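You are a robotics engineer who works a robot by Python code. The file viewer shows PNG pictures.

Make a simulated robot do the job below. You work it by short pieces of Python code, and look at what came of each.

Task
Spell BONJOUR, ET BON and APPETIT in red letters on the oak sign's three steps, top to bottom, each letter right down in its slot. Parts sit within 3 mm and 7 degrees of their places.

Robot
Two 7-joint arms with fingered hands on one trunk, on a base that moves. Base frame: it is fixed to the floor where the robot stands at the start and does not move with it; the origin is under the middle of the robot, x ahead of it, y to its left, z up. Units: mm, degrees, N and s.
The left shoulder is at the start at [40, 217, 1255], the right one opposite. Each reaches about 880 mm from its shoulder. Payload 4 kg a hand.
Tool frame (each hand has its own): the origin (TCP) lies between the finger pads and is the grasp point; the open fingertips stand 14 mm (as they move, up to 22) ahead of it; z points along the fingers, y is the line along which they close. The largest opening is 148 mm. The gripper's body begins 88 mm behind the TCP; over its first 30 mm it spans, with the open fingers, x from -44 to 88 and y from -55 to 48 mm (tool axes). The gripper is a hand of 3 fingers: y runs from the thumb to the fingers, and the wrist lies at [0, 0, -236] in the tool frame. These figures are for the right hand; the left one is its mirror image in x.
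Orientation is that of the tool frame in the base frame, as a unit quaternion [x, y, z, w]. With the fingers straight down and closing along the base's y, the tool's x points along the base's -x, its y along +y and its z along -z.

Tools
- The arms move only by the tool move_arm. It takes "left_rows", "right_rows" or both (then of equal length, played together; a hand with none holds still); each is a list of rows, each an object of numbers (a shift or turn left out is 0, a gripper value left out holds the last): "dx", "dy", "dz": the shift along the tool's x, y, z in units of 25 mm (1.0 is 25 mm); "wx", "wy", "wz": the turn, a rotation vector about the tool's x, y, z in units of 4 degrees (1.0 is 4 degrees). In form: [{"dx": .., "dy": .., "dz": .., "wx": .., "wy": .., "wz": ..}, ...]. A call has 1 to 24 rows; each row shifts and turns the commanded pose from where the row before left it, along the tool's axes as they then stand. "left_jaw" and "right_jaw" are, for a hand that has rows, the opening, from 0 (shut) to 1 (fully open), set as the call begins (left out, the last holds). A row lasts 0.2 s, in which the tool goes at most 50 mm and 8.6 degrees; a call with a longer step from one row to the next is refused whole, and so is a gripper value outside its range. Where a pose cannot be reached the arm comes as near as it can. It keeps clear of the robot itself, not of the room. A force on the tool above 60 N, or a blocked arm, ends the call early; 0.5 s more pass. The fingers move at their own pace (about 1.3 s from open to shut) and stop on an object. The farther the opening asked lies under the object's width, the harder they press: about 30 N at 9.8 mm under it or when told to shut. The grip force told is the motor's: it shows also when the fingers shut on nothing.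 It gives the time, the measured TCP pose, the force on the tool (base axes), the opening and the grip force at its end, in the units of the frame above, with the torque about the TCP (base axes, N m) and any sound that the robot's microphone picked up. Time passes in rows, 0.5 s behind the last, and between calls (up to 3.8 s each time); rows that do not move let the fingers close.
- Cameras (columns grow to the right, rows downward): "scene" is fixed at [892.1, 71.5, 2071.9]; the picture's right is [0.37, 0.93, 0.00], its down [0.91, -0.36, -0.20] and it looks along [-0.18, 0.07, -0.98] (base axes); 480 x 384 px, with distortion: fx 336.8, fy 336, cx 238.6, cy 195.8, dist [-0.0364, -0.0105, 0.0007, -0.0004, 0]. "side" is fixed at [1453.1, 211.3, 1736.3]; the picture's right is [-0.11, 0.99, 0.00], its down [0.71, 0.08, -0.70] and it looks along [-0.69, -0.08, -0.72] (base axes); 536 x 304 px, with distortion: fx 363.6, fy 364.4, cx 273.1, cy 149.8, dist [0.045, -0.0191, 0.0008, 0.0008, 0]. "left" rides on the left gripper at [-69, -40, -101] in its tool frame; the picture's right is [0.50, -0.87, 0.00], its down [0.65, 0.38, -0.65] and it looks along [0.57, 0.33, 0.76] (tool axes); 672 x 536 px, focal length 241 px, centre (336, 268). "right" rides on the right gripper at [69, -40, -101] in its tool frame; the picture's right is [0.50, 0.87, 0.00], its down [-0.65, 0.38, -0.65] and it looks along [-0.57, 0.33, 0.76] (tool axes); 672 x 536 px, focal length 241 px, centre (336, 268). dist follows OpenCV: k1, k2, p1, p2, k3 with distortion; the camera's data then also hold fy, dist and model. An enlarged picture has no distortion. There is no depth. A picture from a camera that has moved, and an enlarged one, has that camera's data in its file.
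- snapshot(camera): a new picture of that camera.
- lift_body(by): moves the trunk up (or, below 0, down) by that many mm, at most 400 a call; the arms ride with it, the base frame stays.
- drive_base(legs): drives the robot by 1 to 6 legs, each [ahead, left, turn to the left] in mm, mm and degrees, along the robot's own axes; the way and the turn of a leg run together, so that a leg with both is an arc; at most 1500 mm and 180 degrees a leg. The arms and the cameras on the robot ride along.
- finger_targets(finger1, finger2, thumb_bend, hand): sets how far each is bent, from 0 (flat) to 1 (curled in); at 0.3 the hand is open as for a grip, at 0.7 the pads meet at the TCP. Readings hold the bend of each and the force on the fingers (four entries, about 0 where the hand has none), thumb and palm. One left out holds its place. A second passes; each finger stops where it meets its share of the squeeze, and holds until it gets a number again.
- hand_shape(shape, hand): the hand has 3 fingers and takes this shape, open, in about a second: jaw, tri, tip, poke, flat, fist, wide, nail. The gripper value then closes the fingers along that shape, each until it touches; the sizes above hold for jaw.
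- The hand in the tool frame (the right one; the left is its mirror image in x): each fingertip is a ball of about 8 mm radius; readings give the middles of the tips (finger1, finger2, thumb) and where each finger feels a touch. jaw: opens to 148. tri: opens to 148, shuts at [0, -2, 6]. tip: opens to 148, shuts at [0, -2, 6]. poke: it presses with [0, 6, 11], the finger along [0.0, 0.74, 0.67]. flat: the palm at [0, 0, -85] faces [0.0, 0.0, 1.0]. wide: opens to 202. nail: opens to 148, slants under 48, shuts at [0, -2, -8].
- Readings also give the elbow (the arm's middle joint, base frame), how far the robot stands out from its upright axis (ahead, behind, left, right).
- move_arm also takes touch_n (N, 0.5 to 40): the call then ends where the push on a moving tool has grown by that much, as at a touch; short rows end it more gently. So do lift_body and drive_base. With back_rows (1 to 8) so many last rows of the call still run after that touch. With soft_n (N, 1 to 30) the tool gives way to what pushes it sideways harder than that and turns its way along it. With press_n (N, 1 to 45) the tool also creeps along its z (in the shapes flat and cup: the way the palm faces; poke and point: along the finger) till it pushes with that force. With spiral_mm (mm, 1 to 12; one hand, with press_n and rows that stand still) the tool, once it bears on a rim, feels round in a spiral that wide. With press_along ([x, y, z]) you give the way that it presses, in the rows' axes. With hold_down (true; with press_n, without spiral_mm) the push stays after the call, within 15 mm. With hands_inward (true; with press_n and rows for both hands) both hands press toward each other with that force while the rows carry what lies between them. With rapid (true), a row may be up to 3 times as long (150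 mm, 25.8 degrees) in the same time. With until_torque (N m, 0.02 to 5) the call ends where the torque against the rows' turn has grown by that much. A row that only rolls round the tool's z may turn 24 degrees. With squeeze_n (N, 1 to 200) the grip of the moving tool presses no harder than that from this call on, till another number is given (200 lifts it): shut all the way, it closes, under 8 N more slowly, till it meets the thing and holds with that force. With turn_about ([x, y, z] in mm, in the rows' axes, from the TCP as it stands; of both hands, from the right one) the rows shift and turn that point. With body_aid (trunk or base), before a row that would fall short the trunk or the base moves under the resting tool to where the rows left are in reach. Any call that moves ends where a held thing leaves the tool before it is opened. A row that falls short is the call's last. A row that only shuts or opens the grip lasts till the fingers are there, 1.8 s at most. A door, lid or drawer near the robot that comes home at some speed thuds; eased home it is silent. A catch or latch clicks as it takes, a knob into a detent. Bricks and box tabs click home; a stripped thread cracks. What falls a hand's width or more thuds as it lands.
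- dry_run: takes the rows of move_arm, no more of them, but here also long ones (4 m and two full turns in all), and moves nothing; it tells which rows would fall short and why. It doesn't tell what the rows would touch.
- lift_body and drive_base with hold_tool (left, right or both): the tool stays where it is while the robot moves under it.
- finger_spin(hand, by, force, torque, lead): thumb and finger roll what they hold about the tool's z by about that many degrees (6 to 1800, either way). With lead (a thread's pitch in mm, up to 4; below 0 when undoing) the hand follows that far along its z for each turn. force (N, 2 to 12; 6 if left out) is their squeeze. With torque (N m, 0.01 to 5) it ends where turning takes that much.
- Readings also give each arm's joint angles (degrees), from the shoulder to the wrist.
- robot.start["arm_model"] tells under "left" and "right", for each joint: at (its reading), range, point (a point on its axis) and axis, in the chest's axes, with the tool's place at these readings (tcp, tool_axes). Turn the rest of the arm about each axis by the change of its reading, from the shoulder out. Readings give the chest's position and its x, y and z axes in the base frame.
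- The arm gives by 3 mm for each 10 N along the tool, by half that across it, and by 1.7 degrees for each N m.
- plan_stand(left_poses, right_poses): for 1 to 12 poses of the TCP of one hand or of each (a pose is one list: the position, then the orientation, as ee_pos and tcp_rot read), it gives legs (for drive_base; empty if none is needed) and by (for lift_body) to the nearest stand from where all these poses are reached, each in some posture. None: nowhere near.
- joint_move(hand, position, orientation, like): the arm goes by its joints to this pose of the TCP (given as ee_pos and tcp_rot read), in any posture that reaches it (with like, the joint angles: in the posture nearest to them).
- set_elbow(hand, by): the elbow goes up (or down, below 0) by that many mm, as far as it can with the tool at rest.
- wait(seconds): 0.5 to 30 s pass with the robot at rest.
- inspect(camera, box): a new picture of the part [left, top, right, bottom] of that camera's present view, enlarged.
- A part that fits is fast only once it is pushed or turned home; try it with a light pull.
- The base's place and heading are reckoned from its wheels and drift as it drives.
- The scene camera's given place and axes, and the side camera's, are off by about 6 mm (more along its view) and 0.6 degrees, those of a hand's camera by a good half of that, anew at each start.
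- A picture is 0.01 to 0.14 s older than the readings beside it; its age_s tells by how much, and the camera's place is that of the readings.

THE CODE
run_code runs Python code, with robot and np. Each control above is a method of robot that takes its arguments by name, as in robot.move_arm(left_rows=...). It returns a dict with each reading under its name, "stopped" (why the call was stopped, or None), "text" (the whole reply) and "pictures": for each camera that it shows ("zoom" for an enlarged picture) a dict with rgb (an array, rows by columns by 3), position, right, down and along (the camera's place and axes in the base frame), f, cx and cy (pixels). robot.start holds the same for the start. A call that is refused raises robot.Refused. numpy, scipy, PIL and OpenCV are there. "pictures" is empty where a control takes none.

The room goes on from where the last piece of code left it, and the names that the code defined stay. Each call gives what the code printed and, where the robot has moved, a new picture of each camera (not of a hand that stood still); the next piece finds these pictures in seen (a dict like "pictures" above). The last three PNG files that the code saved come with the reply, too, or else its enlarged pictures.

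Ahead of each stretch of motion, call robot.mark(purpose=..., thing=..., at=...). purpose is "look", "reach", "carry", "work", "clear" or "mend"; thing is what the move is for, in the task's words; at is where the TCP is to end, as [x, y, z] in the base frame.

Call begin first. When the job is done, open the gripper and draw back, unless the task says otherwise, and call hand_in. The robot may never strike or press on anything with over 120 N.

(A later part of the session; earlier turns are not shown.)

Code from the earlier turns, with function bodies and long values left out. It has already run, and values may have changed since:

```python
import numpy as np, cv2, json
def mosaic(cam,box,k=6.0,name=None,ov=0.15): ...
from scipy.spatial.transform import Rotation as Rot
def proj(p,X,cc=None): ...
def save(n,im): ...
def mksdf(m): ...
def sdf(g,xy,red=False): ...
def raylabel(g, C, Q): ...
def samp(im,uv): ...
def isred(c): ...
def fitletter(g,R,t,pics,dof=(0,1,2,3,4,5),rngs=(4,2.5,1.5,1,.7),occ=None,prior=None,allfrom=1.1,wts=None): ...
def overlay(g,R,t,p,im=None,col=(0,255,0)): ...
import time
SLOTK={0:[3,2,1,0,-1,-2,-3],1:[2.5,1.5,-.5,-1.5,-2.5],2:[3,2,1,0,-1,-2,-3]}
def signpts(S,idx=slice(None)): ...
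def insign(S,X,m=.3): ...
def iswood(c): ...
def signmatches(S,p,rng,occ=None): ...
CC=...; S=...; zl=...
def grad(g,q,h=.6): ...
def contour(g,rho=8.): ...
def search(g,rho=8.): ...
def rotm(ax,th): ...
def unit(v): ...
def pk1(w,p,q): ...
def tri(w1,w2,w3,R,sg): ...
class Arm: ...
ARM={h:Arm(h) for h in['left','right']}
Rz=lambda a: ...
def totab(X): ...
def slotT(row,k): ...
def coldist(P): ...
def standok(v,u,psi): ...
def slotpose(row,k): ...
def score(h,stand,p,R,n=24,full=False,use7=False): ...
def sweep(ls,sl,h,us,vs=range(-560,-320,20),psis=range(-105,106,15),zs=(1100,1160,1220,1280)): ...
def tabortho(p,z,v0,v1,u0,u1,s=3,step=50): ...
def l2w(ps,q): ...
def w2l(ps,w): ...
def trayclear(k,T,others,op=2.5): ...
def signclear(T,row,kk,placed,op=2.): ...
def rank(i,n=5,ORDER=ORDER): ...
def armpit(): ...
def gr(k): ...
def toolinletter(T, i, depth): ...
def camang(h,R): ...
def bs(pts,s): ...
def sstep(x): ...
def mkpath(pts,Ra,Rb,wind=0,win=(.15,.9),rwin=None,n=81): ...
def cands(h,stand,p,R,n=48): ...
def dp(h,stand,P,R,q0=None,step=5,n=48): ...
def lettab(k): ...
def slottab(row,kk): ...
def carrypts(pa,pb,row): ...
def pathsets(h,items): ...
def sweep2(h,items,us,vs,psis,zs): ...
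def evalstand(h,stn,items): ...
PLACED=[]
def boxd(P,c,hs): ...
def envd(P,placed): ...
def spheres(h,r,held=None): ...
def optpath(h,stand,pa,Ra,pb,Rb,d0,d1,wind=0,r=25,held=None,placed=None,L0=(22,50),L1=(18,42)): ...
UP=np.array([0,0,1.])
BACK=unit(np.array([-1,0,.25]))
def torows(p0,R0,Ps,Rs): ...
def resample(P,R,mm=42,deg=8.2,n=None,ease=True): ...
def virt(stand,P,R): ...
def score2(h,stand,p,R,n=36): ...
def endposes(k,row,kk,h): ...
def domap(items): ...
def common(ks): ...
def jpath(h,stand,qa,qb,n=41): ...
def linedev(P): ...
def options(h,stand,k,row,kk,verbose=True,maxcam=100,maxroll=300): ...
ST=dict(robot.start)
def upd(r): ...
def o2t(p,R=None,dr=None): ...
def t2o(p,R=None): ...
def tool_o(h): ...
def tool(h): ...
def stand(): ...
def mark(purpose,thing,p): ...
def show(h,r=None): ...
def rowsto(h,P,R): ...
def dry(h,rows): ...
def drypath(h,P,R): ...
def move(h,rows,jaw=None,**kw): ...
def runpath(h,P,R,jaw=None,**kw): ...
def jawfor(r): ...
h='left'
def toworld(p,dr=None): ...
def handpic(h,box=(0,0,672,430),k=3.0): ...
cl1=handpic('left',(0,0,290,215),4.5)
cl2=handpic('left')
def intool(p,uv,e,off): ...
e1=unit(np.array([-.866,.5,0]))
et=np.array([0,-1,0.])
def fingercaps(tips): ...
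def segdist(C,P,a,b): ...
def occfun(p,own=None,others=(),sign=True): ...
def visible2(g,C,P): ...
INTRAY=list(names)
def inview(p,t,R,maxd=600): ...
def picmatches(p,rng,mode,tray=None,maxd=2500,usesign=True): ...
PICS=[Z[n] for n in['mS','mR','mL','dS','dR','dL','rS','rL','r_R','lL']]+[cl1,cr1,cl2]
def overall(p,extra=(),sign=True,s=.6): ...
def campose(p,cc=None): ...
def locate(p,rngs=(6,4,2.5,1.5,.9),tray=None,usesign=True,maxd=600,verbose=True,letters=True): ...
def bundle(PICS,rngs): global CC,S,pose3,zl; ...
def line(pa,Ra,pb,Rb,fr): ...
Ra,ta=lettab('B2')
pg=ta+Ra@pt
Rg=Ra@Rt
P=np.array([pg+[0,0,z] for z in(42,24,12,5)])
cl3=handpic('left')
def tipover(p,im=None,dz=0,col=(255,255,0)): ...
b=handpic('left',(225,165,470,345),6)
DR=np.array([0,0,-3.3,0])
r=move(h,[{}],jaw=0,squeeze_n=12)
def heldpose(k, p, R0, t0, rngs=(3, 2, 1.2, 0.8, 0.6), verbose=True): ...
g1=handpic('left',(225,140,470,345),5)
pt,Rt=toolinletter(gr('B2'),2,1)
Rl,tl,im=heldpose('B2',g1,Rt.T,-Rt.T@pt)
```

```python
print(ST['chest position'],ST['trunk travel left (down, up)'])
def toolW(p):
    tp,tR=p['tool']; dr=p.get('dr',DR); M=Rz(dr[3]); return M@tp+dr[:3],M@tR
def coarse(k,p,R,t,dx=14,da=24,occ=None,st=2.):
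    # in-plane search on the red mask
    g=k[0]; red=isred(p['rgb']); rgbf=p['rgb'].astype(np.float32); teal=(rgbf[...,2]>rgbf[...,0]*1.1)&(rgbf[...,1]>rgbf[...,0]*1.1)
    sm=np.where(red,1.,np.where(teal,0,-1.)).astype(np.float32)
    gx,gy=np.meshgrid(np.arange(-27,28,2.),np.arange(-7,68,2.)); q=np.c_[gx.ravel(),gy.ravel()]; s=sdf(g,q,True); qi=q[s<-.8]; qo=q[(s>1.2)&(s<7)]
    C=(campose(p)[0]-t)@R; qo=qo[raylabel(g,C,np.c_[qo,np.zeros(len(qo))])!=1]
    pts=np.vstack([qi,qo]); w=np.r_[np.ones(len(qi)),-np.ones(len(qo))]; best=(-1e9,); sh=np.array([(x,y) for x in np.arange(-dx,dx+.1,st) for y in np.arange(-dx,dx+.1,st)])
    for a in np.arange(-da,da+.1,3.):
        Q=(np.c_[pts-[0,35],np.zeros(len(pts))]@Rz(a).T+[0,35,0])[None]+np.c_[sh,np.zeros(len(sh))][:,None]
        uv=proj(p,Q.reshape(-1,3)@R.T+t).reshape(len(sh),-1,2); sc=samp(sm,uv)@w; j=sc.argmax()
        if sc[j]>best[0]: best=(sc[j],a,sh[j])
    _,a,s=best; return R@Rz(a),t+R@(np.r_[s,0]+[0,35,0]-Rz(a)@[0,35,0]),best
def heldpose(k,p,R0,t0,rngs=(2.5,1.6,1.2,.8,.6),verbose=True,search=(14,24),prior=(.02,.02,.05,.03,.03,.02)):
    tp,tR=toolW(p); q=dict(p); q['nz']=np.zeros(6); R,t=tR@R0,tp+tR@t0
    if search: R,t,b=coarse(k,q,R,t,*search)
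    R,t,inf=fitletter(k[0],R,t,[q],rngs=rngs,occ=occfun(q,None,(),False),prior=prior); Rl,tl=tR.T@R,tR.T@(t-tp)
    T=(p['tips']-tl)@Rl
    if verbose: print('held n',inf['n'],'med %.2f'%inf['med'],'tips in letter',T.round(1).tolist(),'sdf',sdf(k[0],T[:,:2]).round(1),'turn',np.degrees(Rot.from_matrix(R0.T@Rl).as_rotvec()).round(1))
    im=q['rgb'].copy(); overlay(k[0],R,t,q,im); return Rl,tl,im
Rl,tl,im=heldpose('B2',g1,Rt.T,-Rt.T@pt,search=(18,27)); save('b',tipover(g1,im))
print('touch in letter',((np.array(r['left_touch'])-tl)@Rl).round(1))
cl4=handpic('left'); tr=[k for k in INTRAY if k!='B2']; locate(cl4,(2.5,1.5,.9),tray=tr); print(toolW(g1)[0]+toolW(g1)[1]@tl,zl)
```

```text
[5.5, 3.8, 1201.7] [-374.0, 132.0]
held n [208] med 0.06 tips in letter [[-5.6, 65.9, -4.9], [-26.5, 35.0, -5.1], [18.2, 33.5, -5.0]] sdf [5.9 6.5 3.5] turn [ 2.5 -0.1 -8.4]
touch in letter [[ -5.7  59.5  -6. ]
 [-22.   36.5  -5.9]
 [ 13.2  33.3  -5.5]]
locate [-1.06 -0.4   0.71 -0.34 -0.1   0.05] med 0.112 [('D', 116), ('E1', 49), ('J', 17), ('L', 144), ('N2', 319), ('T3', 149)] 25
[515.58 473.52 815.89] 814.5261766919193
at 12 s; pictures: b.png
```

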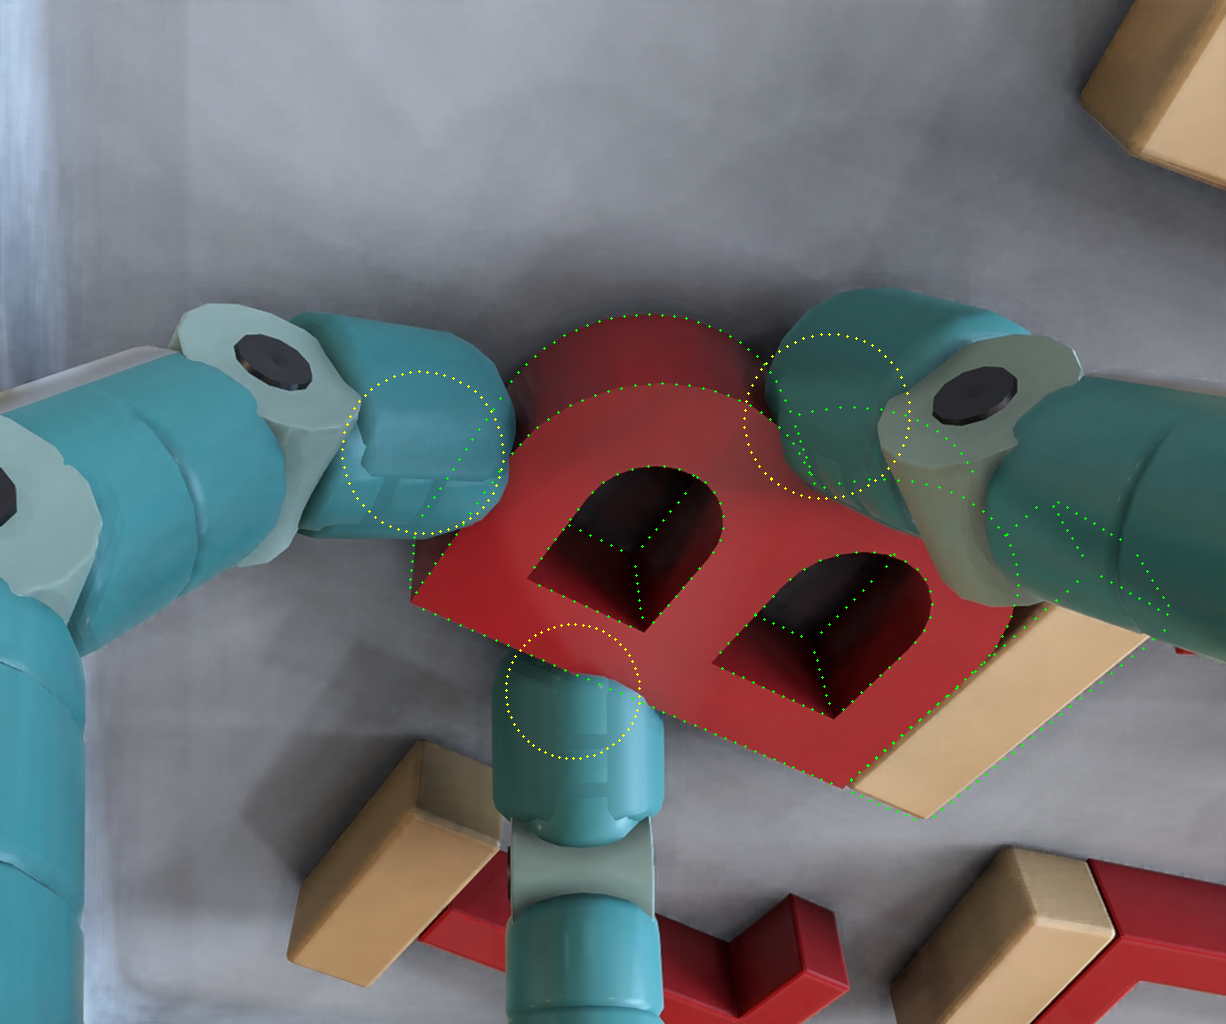

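```python
INTRAY.remove('B2'); HELD=(Rl,tl)
def insertpose(row,kk,held,lift=0,back=0):
    Rb,tb=slottab(row,kk); R=Rb@held[0].T; return tb+[-back,0,lift]-R@held[1],R
p0,R0=tool(h); pb,Rb=insertpose(2,3,HELD,lift=28,back=8)
mark('carry','letter B',pb)
r=move(h,rowsto(h,np.array([p0+[0,0,z] for z in(6,18,40,72,108,138,155)]),[R0]*7)); show(h,r)
g2=handpic('left',(225,140,470,345),5); Rl,tl,im=heldpose('B2',g2,*HELD,search=(6,9)); HELD=(Rl,tl)
pb,Rb=insertpose(2,3,HELD,lift=28,back=8); stn=stand(); Q,m,E=cands(h,stn,pb,Rb,72); ok=(Q[:,5]<0)&(m>15); q0=np.array(ST[h+'_joint angles'])
SP,SR=spheres(h,25,(-Rl.T@tl,Rl.T))
for j in np.where(ok)[0]:
    P,R,J=jpath(h,stn,q0,Q[j]); cl=envd(P[:,None]+np.einsum('nij,kj->nki',R,SP),PLACED)-SR
    print(Q[j].round(),round(m[j]),'dev',round(linedev(P)),'zmin',round(P[:,2].min()),'clear',cl.min(1)[::4].round())
```

```text
left t 14.1 stop None p [  3.4 345.6 972.7] z [ 0. -0. -1.] F [0.6, 0.3, -0.6] gap 38.3 grip 8.4 ff [0.9, 7.5, 0.0, 0.1, 8.3, 0.1] 
   tips [[-16.9, 9.1, 3.3], [22.0, 11.6, 5.7], [-0.3, -25.9, 5.1]] r [19.2 24.9 25.9] q [  82.   70.  -78.   92. -132.  117.   36.] elb [-247.  476. 1187.]
    left_touch : [[-10.6, 5.2, 4.0], [18.8, 9.6, 4.8], [2.7, -21.6, 5.2]]
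    left joints allow a turn about the tool's z of : [210.0, -150.0]
held n [205] med 0.07 tips in letter [[0.1, 67.3, -4.4], [-23.7, 36.3, -3.3], [19.9, 34.0, -2.9]] sdf [7.3 3.7 4.7] turn [ 3.6 -0.4  5.3]
[  96.   49. -128.  118.   20. -100. -153.] 19 dev 160 zmin 965 clear [134.  54.  48.  54.  57.  80.  90.  78.  56.  27.  12.]
[ 20.  15.  -5. 118.   7. -68.  98.] 18 dev 301 zmin 974 clear [134.  34.  49.  98. 124. 158. 168. 168. 166. 117.  12.]
[ 21.  19.  -8. 118.   6. -70. 104.] 23 dev 287 zmin 974 clear [134.  36.  44.  90. 120. 152. 164. 165. 163. 112.  12.]
[ 21.  22. -12. 118.   6. -71. 110.] 27 dev 273 zmin 973 clear [134.  39.  39.  84. 116. 147. 161. 162. 159. 107.  12.]
[ 22.  26. -16. 118.   5. -72. 116.] 31 dev 260 zmin 972 clear [134.  40.  36.  78. 114. 142. 159. 160. 153. 102.  12.]
[ 24.  29. -19. 118.   5. -74. 121.] 32 dev 247 zmin 971 clear [134.  41.  32.  72. 113. 139. 157. 159. 148.  97.  12.]
[ 25.  33. -24. 118.   5. -76. 127.] 32 dev 234 zmin 970 clear [134.  42.  29.  67. 111. 136. 155. 157. 143.  92.  12.]
[ 27.  36. -28. 118.   5. -77. 132.] 32 dev 222 zmin 970 clear [134.  44.  26.  63. 104. 134. 154. 155. 137.  87.  12.]
[ 30.  40. -33. 118.   5. -79. 138.] 32 dev 210 zmin 969 clear [134.  45.  24.  58.  98. 126. 146. 149. 131.  83.  12.]
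[ 32.  43. -38. 118.   6. -81. 144.] 28 dev 200 zmin 968 clear [134.  48.  22.  53.  92. 119. 138. 141. 125.  78.  12.]
[ 36.  45. -44. 118.   6. -82. 149.] 23 dev 189 zmin 968 clear [134.  50.  20.  49.  86. 113. 131. 134. 119.  74.  12.]
[ 40.  48. -50. 118.   7. -84. 154.] 18 dev 180 zmin 967 clear [134.  52.  19.  45.  81. 108. 124. 128. 114.  69.  12.]
at 14 s; pictures: scene, left, side, 166_zoom.png, 167_zoom.png, 168_zoom.png
```

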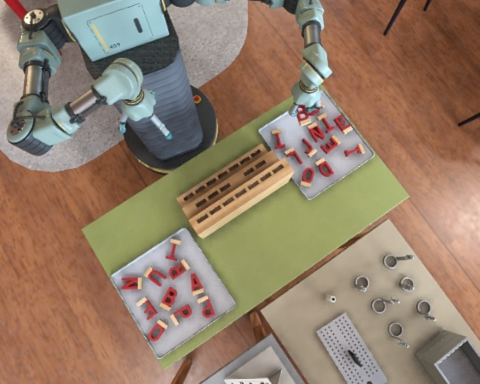

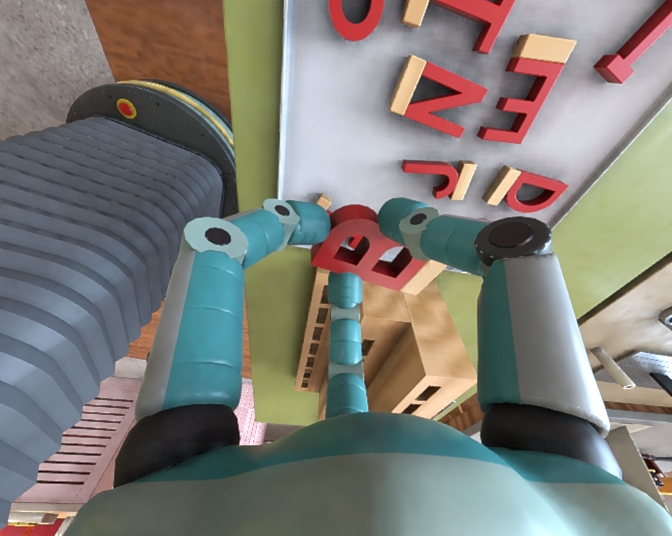

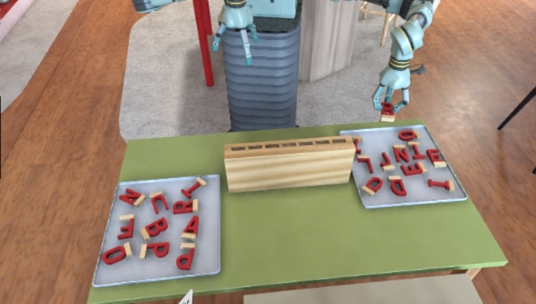

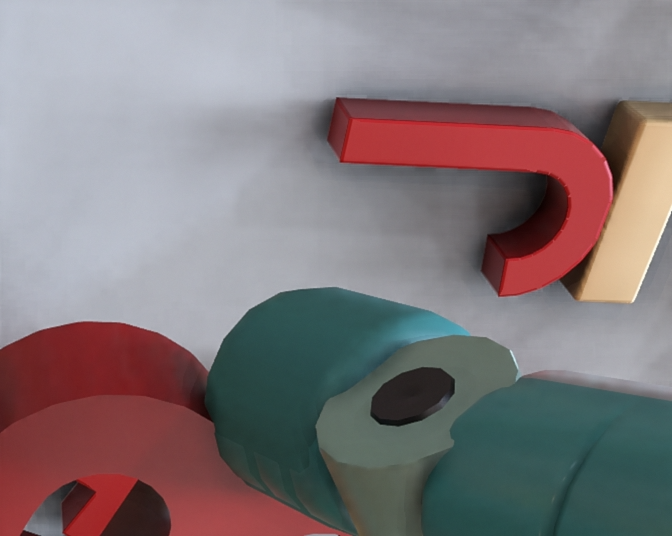

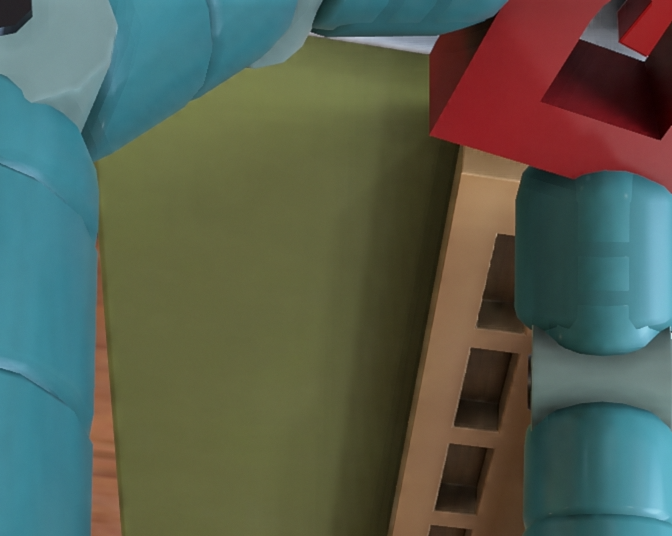

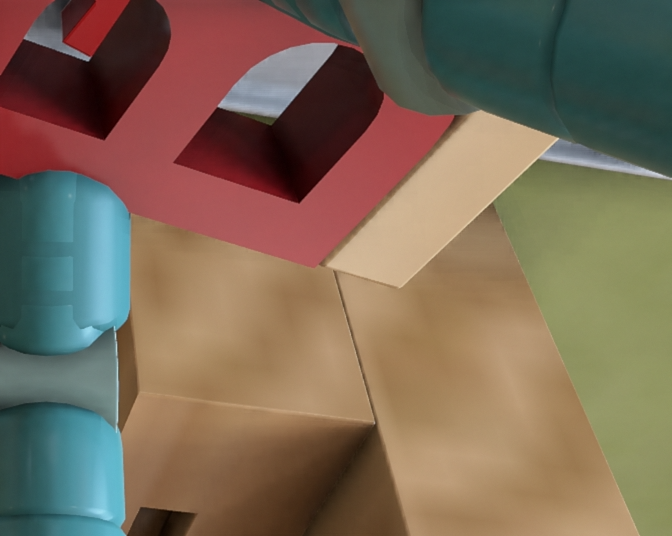

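```python
def jmove(h,p,R,like):
    po,Ro=t2o(p,R); r=upd(robot.joint_move(hand=h,position=[float(x) for x in po],orientation=[float(x) for x in Rot.from_matrix(Ro).as_quat()],like=[float(x) for x in like])); return r
r=jmove(h,pb,Rb,[96,49,-128,118,20,-100,-153]); show(h,r); print(pb)
g3=handpic('left'); Rl,tl,im=heldpose('B2',g3,*HELD,search=(6,9)); HELD=(Rl,tl)
locate(g3,(5,3,2,1.2,.8)); Wp,WR=toolW(g3); save('a',overall(g3,[],s=.7))
```

```text
Traceback (most recent call last):
  File "code44", line 4, in <module>
    r=jmove(h,pb,Rb,[96,49,-128,118,20,-100,-153]); show(h,r); print(pb)
  File "code44", line 3, in jmove
    po,Ro=t2o(p,R); r=upd(robot.joint_move(hand=h,position=[float(x) for x in po],orientation=[float(x) for x in Rot.from_matrix(Ro).as_quat()],like=[float(x) for x in like])); return r
                          ~~~~~~~~~~~~~~~~^^^^^^^^^^^^^^^^^^^^^^^^^^^^^^^^^^^^^^^^^^^^^^^^^^^^^^^^^^^^^^^^^^^^^^^^^^^^^^^^^^^^^^^^^^^^^^^^^^^^^^^^^^^^^^^^^^^^^^^^^^^^^^^^^^^^
Refused: it found no way there; nothing moved
at 14 s; pictures: scene, side
```

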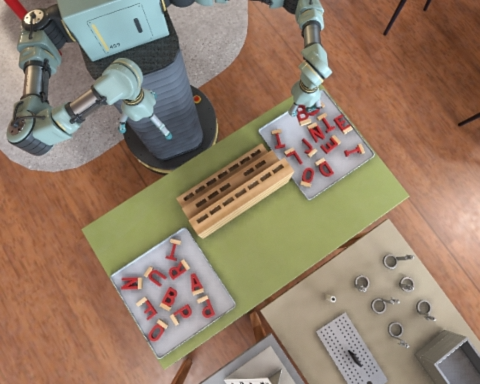

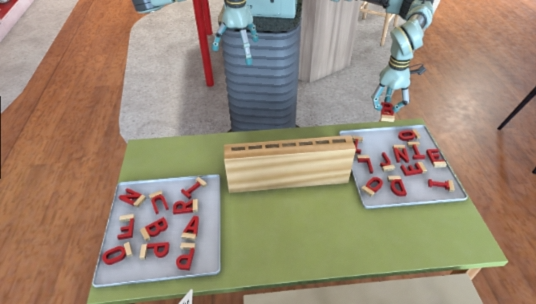

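```python
p0,R0=tool(h); q0=np.array(ST[h+'_joint angles']); stn=stand(); print(stn,q0)
pb,Rb=insertpose(2,3,HELD,lift=20); PL={}
for w in(-1,0,1):
    pl=optpath(h,stn,p0,R0,pb,Rb,UP,BACK,w,held=(-Rl.T@tl,Rl.T),L0=(3,8)); PL[w]=pl
    if abs(pl['roll'])>300: continue
    d=dp(h,stn,pl['P'],pl['R'],q0=q0,step=10,n=72); print(w,pl['roll'],pl['len'],d['m'],d['jump']); print(d['q'][::3].round()); print(drypath(h,pl['P'],pl['R']))
```

```text
(np.float64(-549.8628799842498), np.float64(-16.654058700097636), np.float64(-12.381745168402428), np.float64(1198.4)) [  82.4   69.5  -77.5   91.8 -131.9  117.1   35.7]
-1 -196.0611882054488 257.6964841191184 0.6600522141770568 205.78203916962843
[[  86.   69.  -83.   91. -129.  114.   37.]
 [ 105.   69. -108.   92. -117.  102.   47.]
 [ 109.   71. -113.  101. -119.   91.   82.]
 [ 121.   70. -129.  114. -128.   74.  142.]
 [ 116.   68. -127.  122.   68.  -72.   60.]
 [  79.   67.  -89.  128.   51.  -89.  106.]
 [  50.   58.  -61.  128.   29.  -96.  138.]
 [  34.   47.  -43.  123.   10.  -87.  147.]
 [  32.   42.  -38.  116.    4.  -78.  143.]]
row 13, 14, 15, 16, 17, 18, 19, 20, 21, 22, 23, 24 (row 13: joint 5, 7 at its end (1 is at the shoulder); short by 10.0 mm and 9.0 degrees; another posture of the arm reaches the last pose; with body_aid the robot looks for a place from which the rows are in reach)
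0 163.9388117945512 257.6964841191221 1.899575609607922 205.6527593626276
[[  86.   69.  -83.   91. -129.  114.   37.]
 [ 105.   69. -108.   92. -117.  102.   41.]
 [ 109.   71. -113.  101. -119.   91.   35.]
 [ 111.   72. -117.  114. -131.   79.   26.]
 [ 128.   62. -145.  122.   64.  -63. -116.]
 [ 106.   64. -123.  128.   47.  -81. -131.]
 [  95.   58. -119.  128.   30.  -95. -145.]
 [  93.   52. -123.  123.   21. -102. -153.]
 [  94.   48. -127.  116.   18.  -98. -153.]]
row 14, 15, 16, 17, 18, 19, 20, 21, 22, 23 (row 14: joint 3, 5 at its end (1 is at the shoulder); short by 6.0 mm and 4.0 degrees; another posture of the arm reaches the last pose; with body_aid the robot looks for a place from which the rows are in reach)
at 14 s; pictures: scene, side
```

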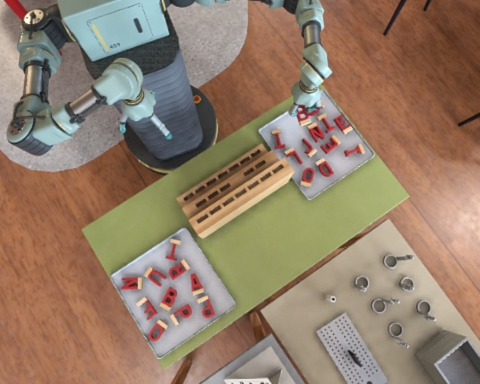

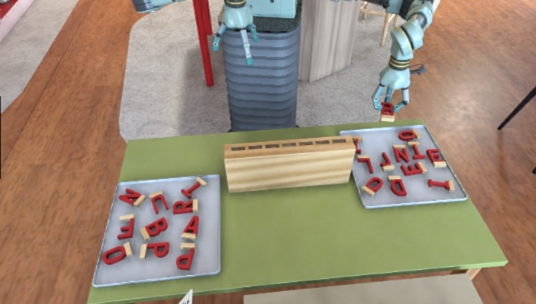

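```python
pb,Rb=insertpose(2,3,HELD,lift=24,back=4); Q,m,E=cands(h,stn,pb,Rb,72); ok=(Q[:,5]<0)&(m>6); FP={}
for j in np.where(ok)[0]:
    P,R,J=jpath(h,stn,q0,Q[j],121); s=np.linspace(0,1,121)[:,None]; P=P+(p0-P[0])*(1-s)+(pb-P[-1])*s
    if linedev(P)>215: continue
    FP[j]=(P,R); Pr,Rr=resample(P,R,ease=False); print(j,Q[j].round(),round(linedev(P)),len(Pr),(drypath(h,P,R) or 'ok')[:150])
```

```text
2 [  85.   52. -113.  117.   16.  -96. -163.] 150 33 ok
3 [  91.   50. -121.  117.   18.  -97. -158.] 153 33 ok
4 [  95.   48. -128.  117.   19.  -99. -153.] 158 33 row 19, 20, 21, 22, 23, 24 (row 19: joint 5 at its end (1 is at the shoulder); short by 15.0 mm and 9.0 degrees; another posture of the arm reaches th
5 [  99.   46. -134.  117.   21. -100. -148.] 164 33 ok
6 [ 103.   43. -140.  117.   23. -101. -143.] 171 33 ok
26 [ 30.  39. -33. 117.   5. -78. 138.] 210 28 ok
27 [ 32.  42. -38. 117.   5. -79. 143.] 199 27 ok
28 [ 36.  45. -44. 117.   6. -81. 149.] 188 27 ok
29 [ 40.  48. -50. 117.   6. -83. 154.] 179 27 ok
30 [ 44.  50. -57. 117.   7. -85. 160.] 171 26 ok
31 [ 49.  52. -64. 117.   8. -86. 165.] 164 26 ok
at 14 s; pictures: scene, side
```

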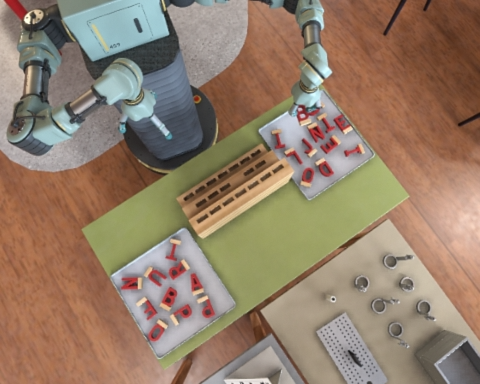

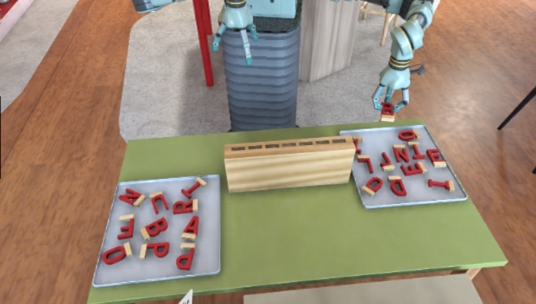

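```python
P,R=FP[28]; s=np.linspace(0,1,len(P)); P=P+np.outer(np.exp(-((s-.22)/.16)**2)*np.minimum(1,s/.1),[-12,0,12])
SP,SR=spheres(h,25,(-Rl.T@tl,Rl.T)); cl=envd(P[:,None]+np.einsum('nij,kj->nki',R,SP),PLACED)-SR; print(cl.min(1)[::6].round())
d=drypath(h,P,R); print(d)
if d is None:
    Pr,Rr=resample(P,R); n=len(Pr); rows=rowsto(h,Pr,Rr); c=int(n*.6); print(n,c,dry(h,rows[:24]))
    r=move(h,rows[:c]); show(h,r); rest=rowsto(h,Pr[c:],Rr[c:]); print((tool(h)[0]-Pr[c-1]).round(1)); d=dry(h,rest); print(d)
    if d is None and not r['stopped']:
        r=move(h,rows[c:]); show(h,r); print(pb)
```

```text
[133.  90.  53.  32.  32.  41.  54.  70.  84.  97. 107. 117. 125. 128. 128. 123. 114.  97.  69.  39.   8.]
None
28 16 None
left t 18.8 stop None p [  86.5    6.8 1140.3] z [ 0.54 -0.83  0.15] F [0.6, 0.4, 0.5] gap 37.8 grip 7.3 ff [1.1, 5.4, 0.1, 0.1, 6.4, 0.0] 
   tips [[-17.1, 10.5, 2.8], [22.7, 12.6, 5.3], [-0.3, -25.9, 5.1]] r [20.1 26.  25.9] q [  37.   41.  -25.  107. -103.   25.  130.] elb [-236.  371.  990.]
    left_touch : [[-11.1, 6.3, 3.7], [19.0, 9.7, 4.5], [2.2, -20.5, 5.0]]
    left joints allow a turn about the tool's z of : [360.0, -100.0]
[ 0.3 -1.4 -1.4]
row 8, 9, 10, 11, 12 (row 8: joint 5 at its end (1 is at the shoulder); short by 7.0 mm and 3.0 degrees; another posture of the arm reaches the last pose; with body_aid the robot looks for a place from which the rows are in reach)
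at 19 s; pictures: scene, left, side
```

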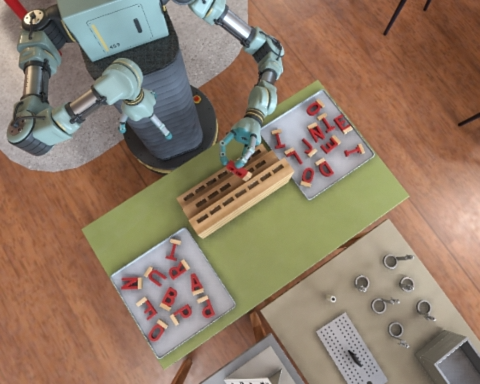

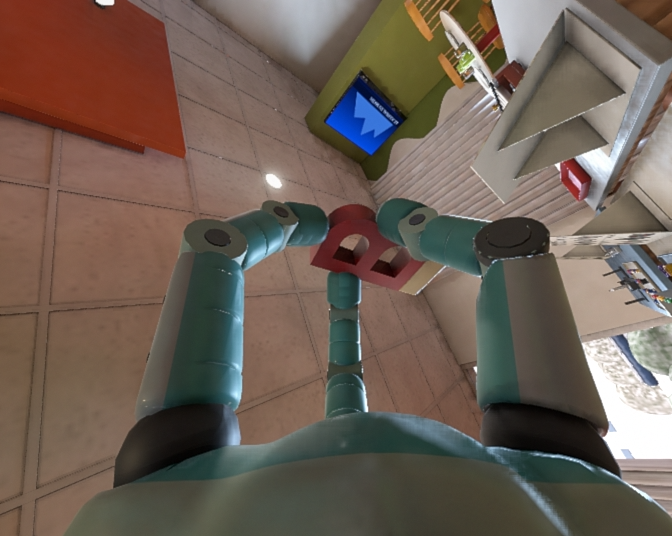

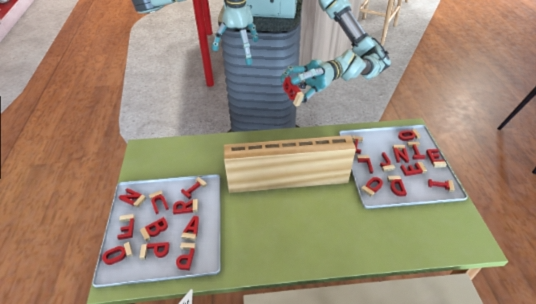

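```python
q0=np.array(ST[h+'_joint angles']); p0,R0=tool(h); pb,Rb=insertpose(2,3,HELD,lift=24,back=4); Q,m,E=cands(h,stn,pb,Rb,72)
j=np.abs(Q-[30,39,-33,117,5,-78,138]).sum(1).argmin(); P,R,J=jpath(h,stn,q0,Q[j]); cl=envd(P[:,None]+np.einsum('nij,kj->nki',R,SP),PLACED)-SR
print(Q[j].round(),linedev(P),cl.min(1)[::4].round(),P[::8].round().tolist())
try:
    r=jmove(h,pb,Rb,Q[j]); show(h,r); print(pb)
except robot.Refused as e: print('refused',e)
```

```text
[ 30.  39. -33. 117.   5. -78. 138.] 95.95743466714546 [128. 151. 152. 153. 154. 155. 149. 132. 103.  57.   8.] [[83.0, 9.0, 1145.0], [74.0, 21.0, 1196.0], [89.0, 59.0, 1215.0], [117.0, 103.0, 1189.0], [136.0, 136.0, 1122.0], [129.0, 155.0, 1031.0]]
refused it found no way there; nothing moved
at 19 s; pictures: scene, side
```

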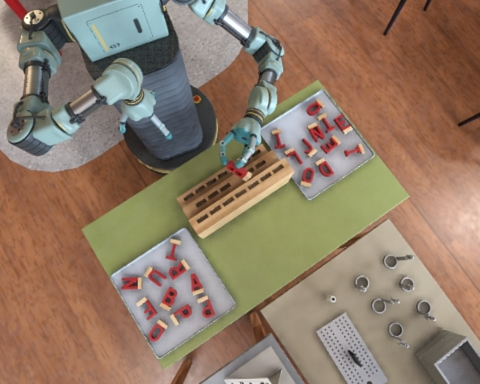

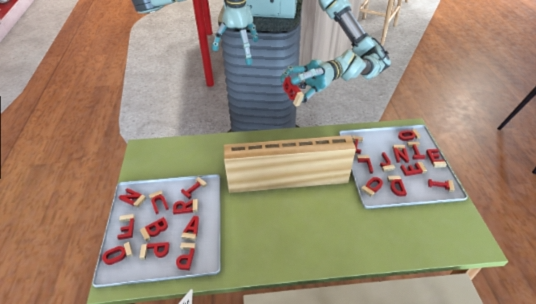

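```python
def jpath2(h,stand,qs,n=121):
    c=np.array([stand[0],stand[1],stand[3]]); Rs=Rz(stand[2]); o=[ARM[h].fk(q) for q in bs(qs,np.linspace(0,1,n))]
    return np.array([Rs@x[0]+c for x in o]),np.array([Rs@x[1] for x in o])
def pin(P,R,p0,R0,p1,R1):
    s=np.linspace(0,1,len(P))[:,None]; P=P+(p0-P[0])*(1-s)+(p1-P[-1])*s
    w0=Rot.from_matrix(R0@R[0].T).as_rotvec(); w1=Rot.from_matrix(R1@R[-1].T).as_rotvec()
    return P,Rot.from_rotvec(w0*(1-s)+w1*s).as_matrix()@R
qb=Q[j]; FP={}
for a,bq in[(0,-10),(10,-20),(25,-25),(0,-35),(40,-20)]:
    qm=q0+(qb-q0)*.35; qm[4]=q0[4]+a; qm[5]=bq; qm[6]=q0[6]+20
    P,R=pin(*jpath2(h,stn,[q0,qm,qb]),p0,R0,pb,Rb); FP[a,bq]=(P,R); Pr,Rr=resample(P,R)
    print(a,bq,len(Pr),round(P[:,2].max()),round(linedev(P)),(dry(h,rowsto(h,Pr,Rr)[:24]) or 'ok')[:140])
```

```text
0 -10 15 1228 120 row 11, 12, 13, 14, 15 (row 11: the arm would meet the robot's body; short by 19.0 mm and 5.0 degrees; another posture of the arm reaches th
10 -20 15 1231 127 row 11, 12, 13, 14, 15 (row 11: the arm would meet the robot's body; short by 20.0 mm and 5.0 degrees; another posture of the arm reaches th
25 -25 15 1228 124 row 11, 12, 13, 14, 15 (row 11: the arm would meet the robot's body; short by 21.0 mm and 5.0 degrees; another posture of the arm reaches th
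0 -35 16 1249 153 ok
40 -20 15 1218 108 ok
at 19 s; pictures: scene, side
```

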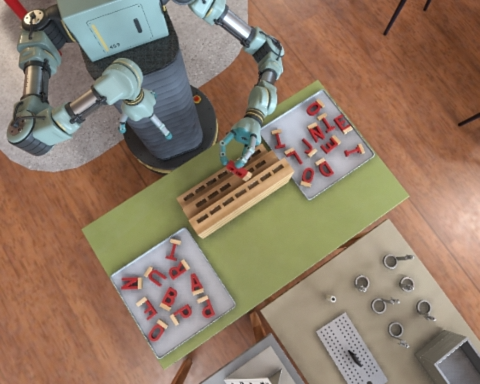

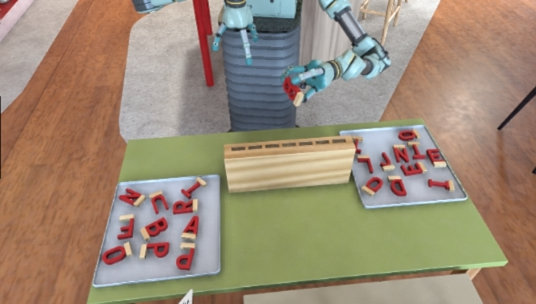

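```python
pb2,Rb2=insertpose(2,3,HELD,lift=105,back=10); Q,m,E=cands(h,stn,pb2,Rb2,72)
j=np.abs(Q-[38,42,-36,117,5,-78,138]).sum(1).argmin(); P,R,J=jpath(h,stn,q0,Q[j]); cl=envd(P[:,None]+np.einsum('nij,kj->nki',R,SP),PLACED)-SR
print(Q[j].round(),linedev(P),cl.min(1)[::4].round(),P[::8].round().tolist())
try:
    r=jmove(h,pb2,Rb2,Q[j]); show(h,r); print(pb2)
except robot.Refused as e: print('refused',e)
```

```text
[ 40.  42. -34. 123.  20. -91. 139.] 138.17084091440748 [128. 158. 164. 171. 178. 185. 192. 191. 175. 132.  89.] [[83.0, 9.0, 1145.0], [69.0, 26.0, 1228.0], [82.0, 71.0, 1268.0], [111.0, 117.0, 1253.0], [131.0, 145.0, 1193.0], [123.0, 155.0, 1112.0]]
refused it found no way there; nothing moved
at 19 s; pictures: scene, side
```

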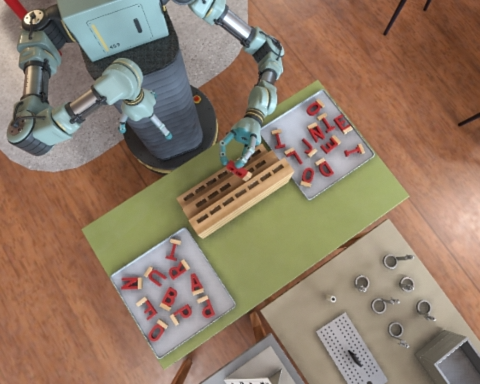

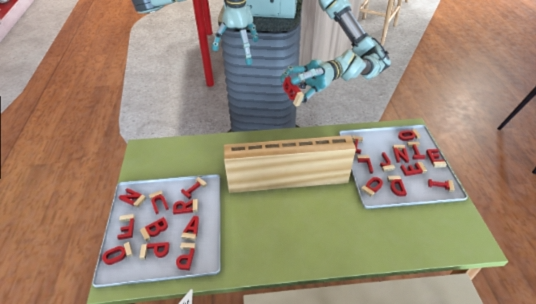

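```python
pb2,Rb2=insertpose(2,3,HELD,lift=50,back=4); Q,m,E=cands(h,stn,pb2,Rb2,72); qb=Q[np.abs(Q-[33,42,-36,117,5,-78,138]).sum(1).argmin()]; FP={}
for a in(-20,-10,0,10,20,30,40,50,60):
    o=[]
    for bq in(-10,-20,-30,-40,-50):
        qm=q0+(qb-q0)*.35; qm[4]=q0[4]+a; qm[5]=bq; qm[6]=q0[6]+20
        P,R=pin(*jpath2(h,stn,[q0,qm,qb]),p0,R0,pb2,Rb2); Pr,Rr=resample(P,R,mm=48,deg=8.5,ease=False); FP[a,bq]=(Pr,Rr); d=dry(h,rowsto(h,Pr,Rr)[:24])
        o.append('ok ' if d is None else ('body' if 'body' in d.split(';')[0] else 'lim'))
    print(a,o)
```

```text
-20 ['ok ', 'ok ', 'ok ', 'ok ', 'ok ']
-10 ['ok ', 'ok ', 'ok ', 'ok ', 'ok ']
0 ['body', 'ok ', 'ok ', 'ok ', 'ok ']
10 ['body', 'body', 'body', 'ok ', 'ok ']
20 ['body', 'body', 'body', 'body', 'ok ']
30 ['ok ', 'body', 'body', 'body', 'body']
40 ['ok ', 'ok ', 'ok ', 'body', 'body']
50 ['ok ', 'ok ', 'ok ', 'ok ', 'body']
60 ['ok ', 'ok ', 'ok ', 'ok ', 'ok ']
at 19 s; pictures: scene, side
```

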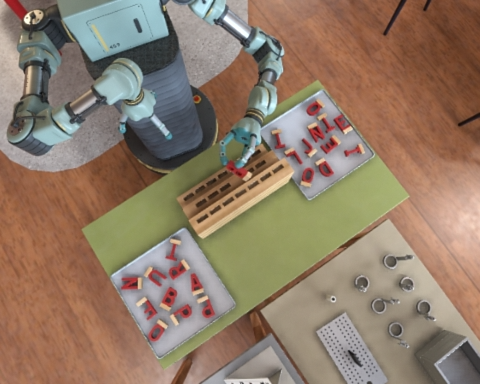

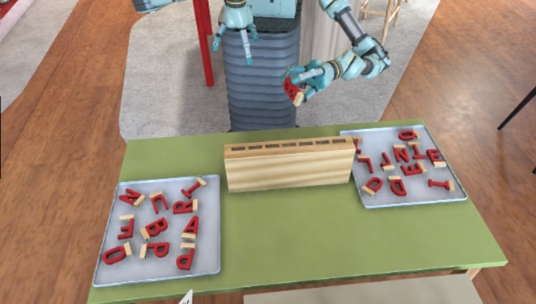

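```python
ptn,Rtn=toolinletter(gr('N2'),2,1); Ran,tan=lettab('N2'); pl=optpath(h,stn,pb2,Rb2,tan+Ran@ptn+[0,0,40],Ran@Rtn,BACK,UP,0)
for a,bq in[(-20,-50),(-20,-30),(-10,-30),(-20,-10),(30,-10),(40,-10),(40,-20),(50,-10),(50,-20),(50,-30),(60,-10),(60,-20),(60,-30),(60,-40),(60,-50)]:
    Pr,Rr=FP[a,bq]; Pn,Rn=resample(pl['P'],pl['R'],n=24-len(Pr),ease=False)
    print(a,bq,len(Pr),round(Pr[:,2].max()),(dry(h,rowsto(h,np.vstack([Pr,Pn]),np.concatenate([Rr,Rn]))) or 'ok')[:120])
```

```text
-20 -50 17 1289 ok
-20 -30 16 1274 ok
-10 -30 15 1268 ok
-20 -10 15 1258 ok
30 -10 14 1232 ok
40 -10 14 1227 ok
40 -20 14 1233 ok
50 -10 14 1223 ok
50 -20 14 1229 ok
50 -30 14 1235 ok
60 -10 14 1219 ok
60 -20 14 1224 ok
60 -30 14 1230 ok
60 -40 14 1236 ok
60 -50 14 1242 ok
at 19 s; pictures: scene, side
```

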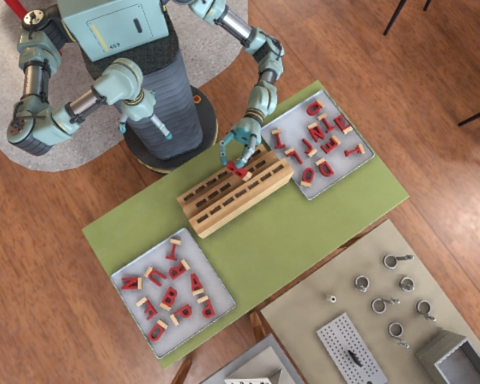

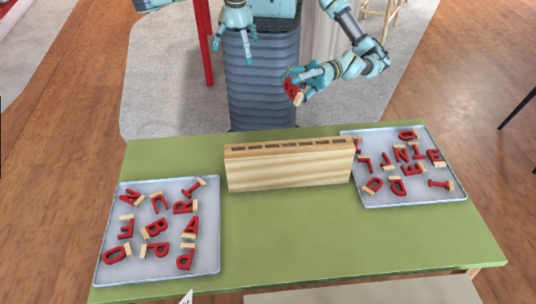

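```python
Pr,Rr=FP[60,-20]; r=move(h,rowsto(h,Pr,Rr)); show(h,r); print(pb2)
g3=handpic('left'); Rl,tl,im=heldpose('B2',g3,*HELD,search=(6,9)); HELD=(Rl,tl)
locate(g3,(5,3,2,1.2,.8)); save('a',overall(g3,[],s=.7))
```

```text
left t 23.4 stop None p [ 131.1  155.7 1057.6] z [ 0.99  0.01 -0.11] F [-0.2, 0.1, -0.9] gap 39.3 grip 8.5 ff [1.2, 7.0, 0.0, 0.0, 8.4, 0.0] 
   tips [[-16.8, 10.2, 1.5], [21.8, 11.8, 5.3], [0.1, -24.7, 5.1]] r [19.7 24.8 24.7] q [ 33.  40. -32. 120.  10. -82. 137.] elb [-249.  364.  972.]
    left_touch : [[-11.1, 5.8, 2.7], [19.0, 8.5, 4.9], [0.9, -21.1, 4.6]]
    left joints allow a turn about the tool's z of : [360.0, -110.0]
[ 129.35  154.74 1057.31]
held n [180] med 0.06 tips in letter [[0.3, 66.4, -4.5], [-23.3, 35.6, -4.8], [19.0, 32.3, -4.8]] sdf [6.4 3.3 4.2] turn [-0.   0.1  1.2]
locate [ 0.17 -2.35  1.31 -0.04  0.01  0.19] med 0.237 [('I', 83), ('D', 324), ('O2', 49), ('E1', 213), ('J', 145)] 70
at 23 s; pictures: scene, left, side, a.png
```

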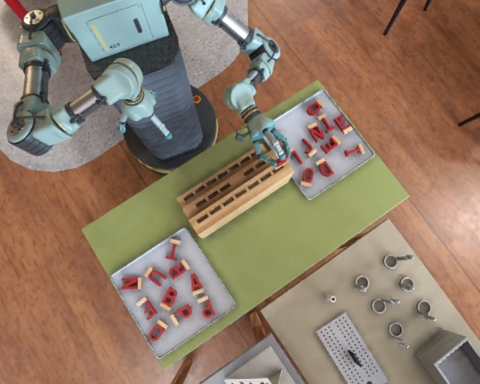

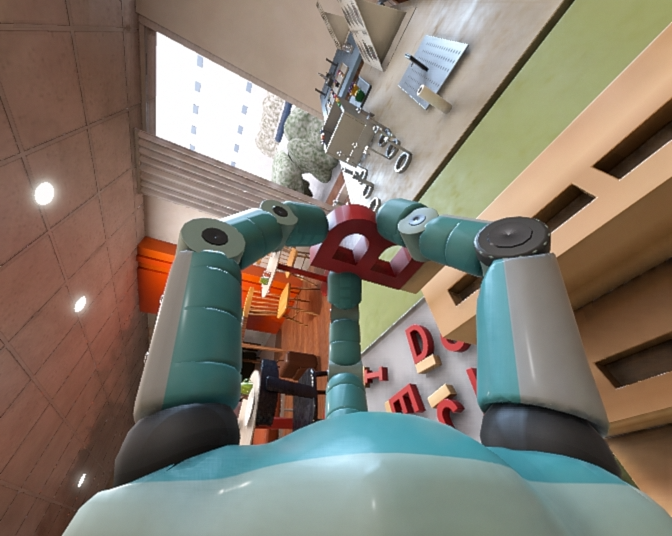

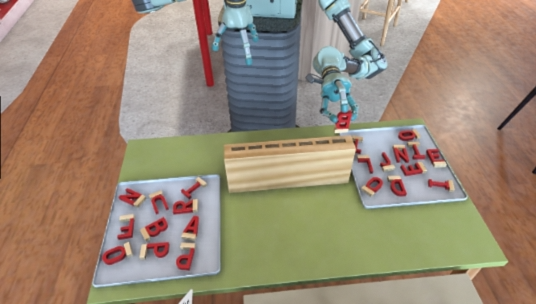

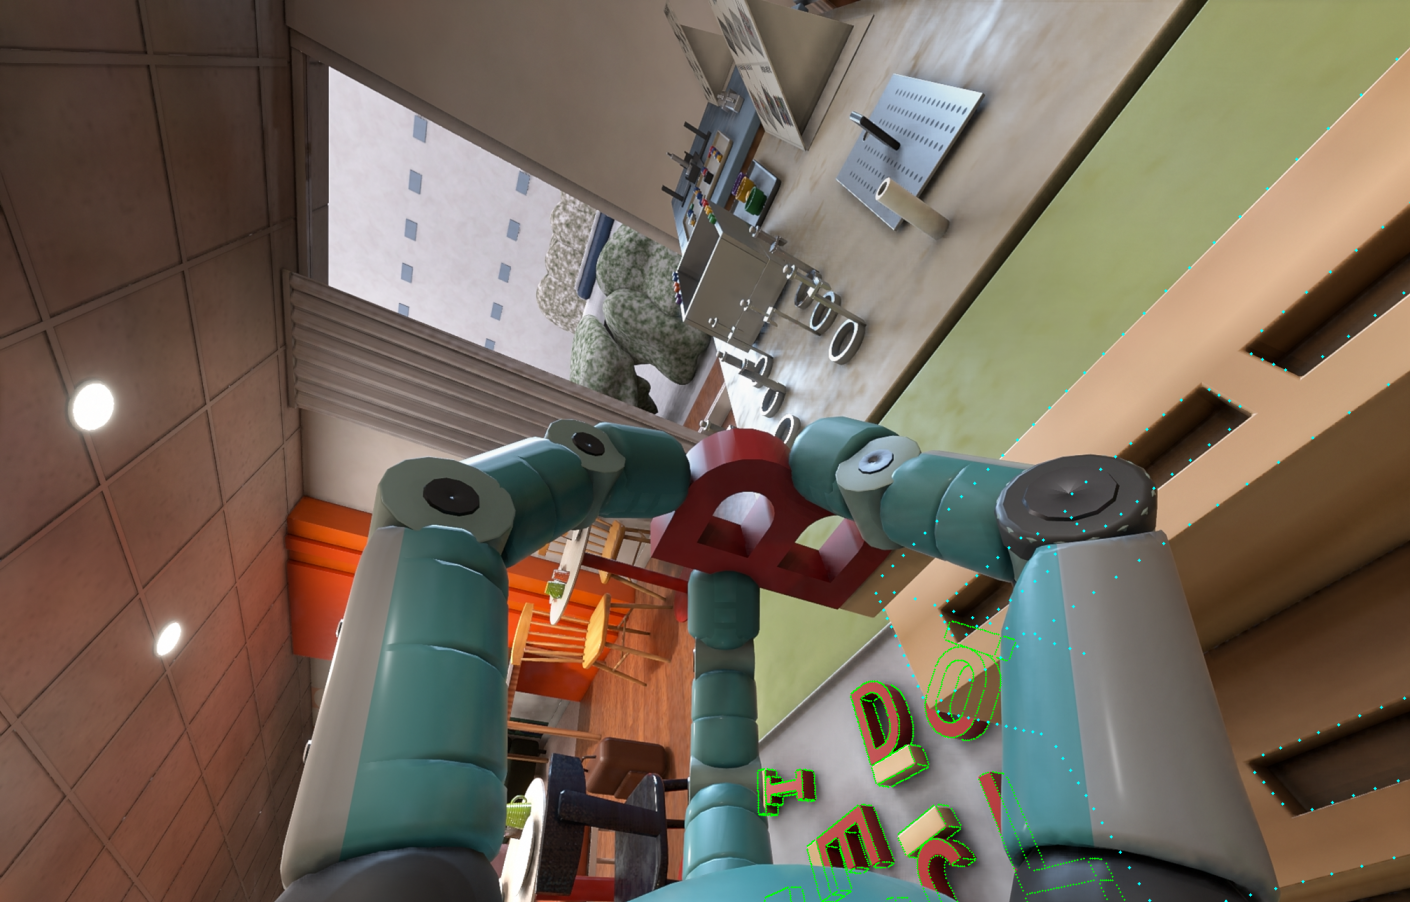

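```python
def sign_edges():
    E=[]
    prof=[(0,0),(0,1),(1,1),(1,2),(2,2),(2,3),(3,3),(3,0)]
    for di,hi in prof:
        if hi>0: E.append((('c',-1,di,hi),('c',1,di,hi),130 if (di,hi) not in[(1,1),(2,2)] else 40))
    for s in(-1,1):
        for a,b in zip(prof[:-1],prof[1:]): E.append((('c',s)+a,('c',s)+b,20))
    for row in range(3):
        for k in SLOTK[row]:
            c=[('s',row,k,su,sv) for su,sv in[(-1,-1),(1,-1),(1,1),(-1,1)]]
            for i in range(4): E.append((c[i],c[(i+1)%4],16 if i%2==0 else 10))
    keys=list({k for e in E for k in e[:2]}); ia=[];ib=[];tt=[]
    for a,b,n in E:
        for t in (np.arange(n)+1)/(n+1): ia.append(keys.index(a));ib.append(keys.index(b));tt.append(t)
    return keys,np.array(ia),np.array(ib),np.array(tt)
SE=sign_edges()
DR=np.zeros(4); CC['left']=CC['left']+np.r_[3.3*np.array([0,-.65,.76]),0,0,0]
g4=handpic('left',(0,0,672,536),3)
for p in(cl1,cl2,cl3,cl4,g1,g2,g3,g4): p['dr']=DR.copy(); toworld(p,DR)
for p in(cl4,g4): p['tray']=list(INTRAY)
locate(g4,(3,2,1.2,.8))
PICS+=[cl3,g4]; t_=time.time(); bundle(PICS,(.9,)); print(time.time()-t_)
def signfit(p,rng=.8):
    idx,uv,nn,sc=signmatches(S,p,rng,occfun(p,None,(),False)); Ps,_=signpts(S); e=((proj(p,Ps[idx])-uv)*nn).sum(1)/sc
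    keys,ia,ib,tt=SE; out={}
    for i,x in zip(idx,e): out.setdefault((keys[ia[i]],keys[ib[i]]),[]).append(x)
    for k,v in out.items(): print(k,len(v),np.median(v).round(2))
signfit(g4,1.5)
```

```text
locate [ 3.39  0.61  0.05 -0.06 -0.04  0.17] med 0.224 [('I', 128), ('D', 322), ('E1', 215), ('J', 86)] 140
0.9 0.1 [538.86 138.23  12.33 802.45] 816.83 {'scene': array([-1.73, -0.64,  5.9 ,  0.09,  0.23, -0.21]), 'side': array([-1.42, -0.67,  0.26, -0.07, -0.01,  0.24]), 'right': array([ 0.69,  1.08, -2.27,  0.11, -0.02,  0.31]), 'left': array([-4.31,  4.48,  3.85, -0.  , -0.18, -0.44])}
[[ 0.14  0.08  0.73  0.04 -0.02  0.01]
 [ 0.18 -0.06  0.21  0.02 -0.04 -0.03]
 [ 0.09 -0.15  0.34  0.02  0.    0.02]
 [-0.32 -0.12  0.1   0.03 -0.04 -0.09]
 [-0.08  0.36  0.15 -0.04  0.02 -0.01]
 [-0.39  0.17 -1.3  -0.06  0.05  0.06]
 [ 0.24  0.1  -0.44  0.06 -0.01 -0.02]
 [-0.78  0.32 -0.13 -0.11 -0.07 -0.04]
 [ 0.79 -0.52  0.36  0.06  0.07  0.07]]
41.149922370910645
(('c', -1, 1, 1), ('c', 1, 1, 1)) 1 0.3
(('c', -1, 1, 2), ('c', 1, 1, 2)) 2 0.0
(('c', -1, 2, 2), ('c', 1, 2, 2)) 4 0.5
(('c', -1, 2, 3), ('c', 1, 2, 3)) 16 0.05
(('c', -1, 3, 3), ('c', 1, 3, 3)) 34 -0.2
(('c', 1, 2, 3), ('c', 1, 3, 3)) 16 -0.38
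(('s', 1, 2.5, -1, -1), ('s', 1, 2.5, 1, -1)) 5 0.4
(('s', 1, 2.5, 1, 1), ('s', 1, 2.5, -1, 1)) 9 -0.1
(('s', 2, 3, 1, -1), ('s', 2, 3, 1, 1)) 6 -0.05
(('s', 2, 3, 1, 1), ('s', 2, 3, -1, 1)) 1 0.2
(('s', 2, 2, -1, -1), ('s', 2, 2, 1, -1)) 7 0.55
(('s', 2, 2, 1, 1), ('s', 2, 2, -1, 1)) 7 0.1
(('s', 2, 2, -1, 1), ('s', 2, 2, -1, -1)) 10 -0.15
(('s', 2, 1, -1, -1), ('s', 2, 1, 1, -1)) 7 0.6
(('s', 2, 1, 1, -1), ('s', 2, 1, 1, 1)) 10 0.0
(('s', 2, 1, 1, 1), ('s', 2, 1, -1, 1)) 12 0.15
at 23 s; pictures: 291_zoom.png, 292_zoom.png, 293_zoom.png
```

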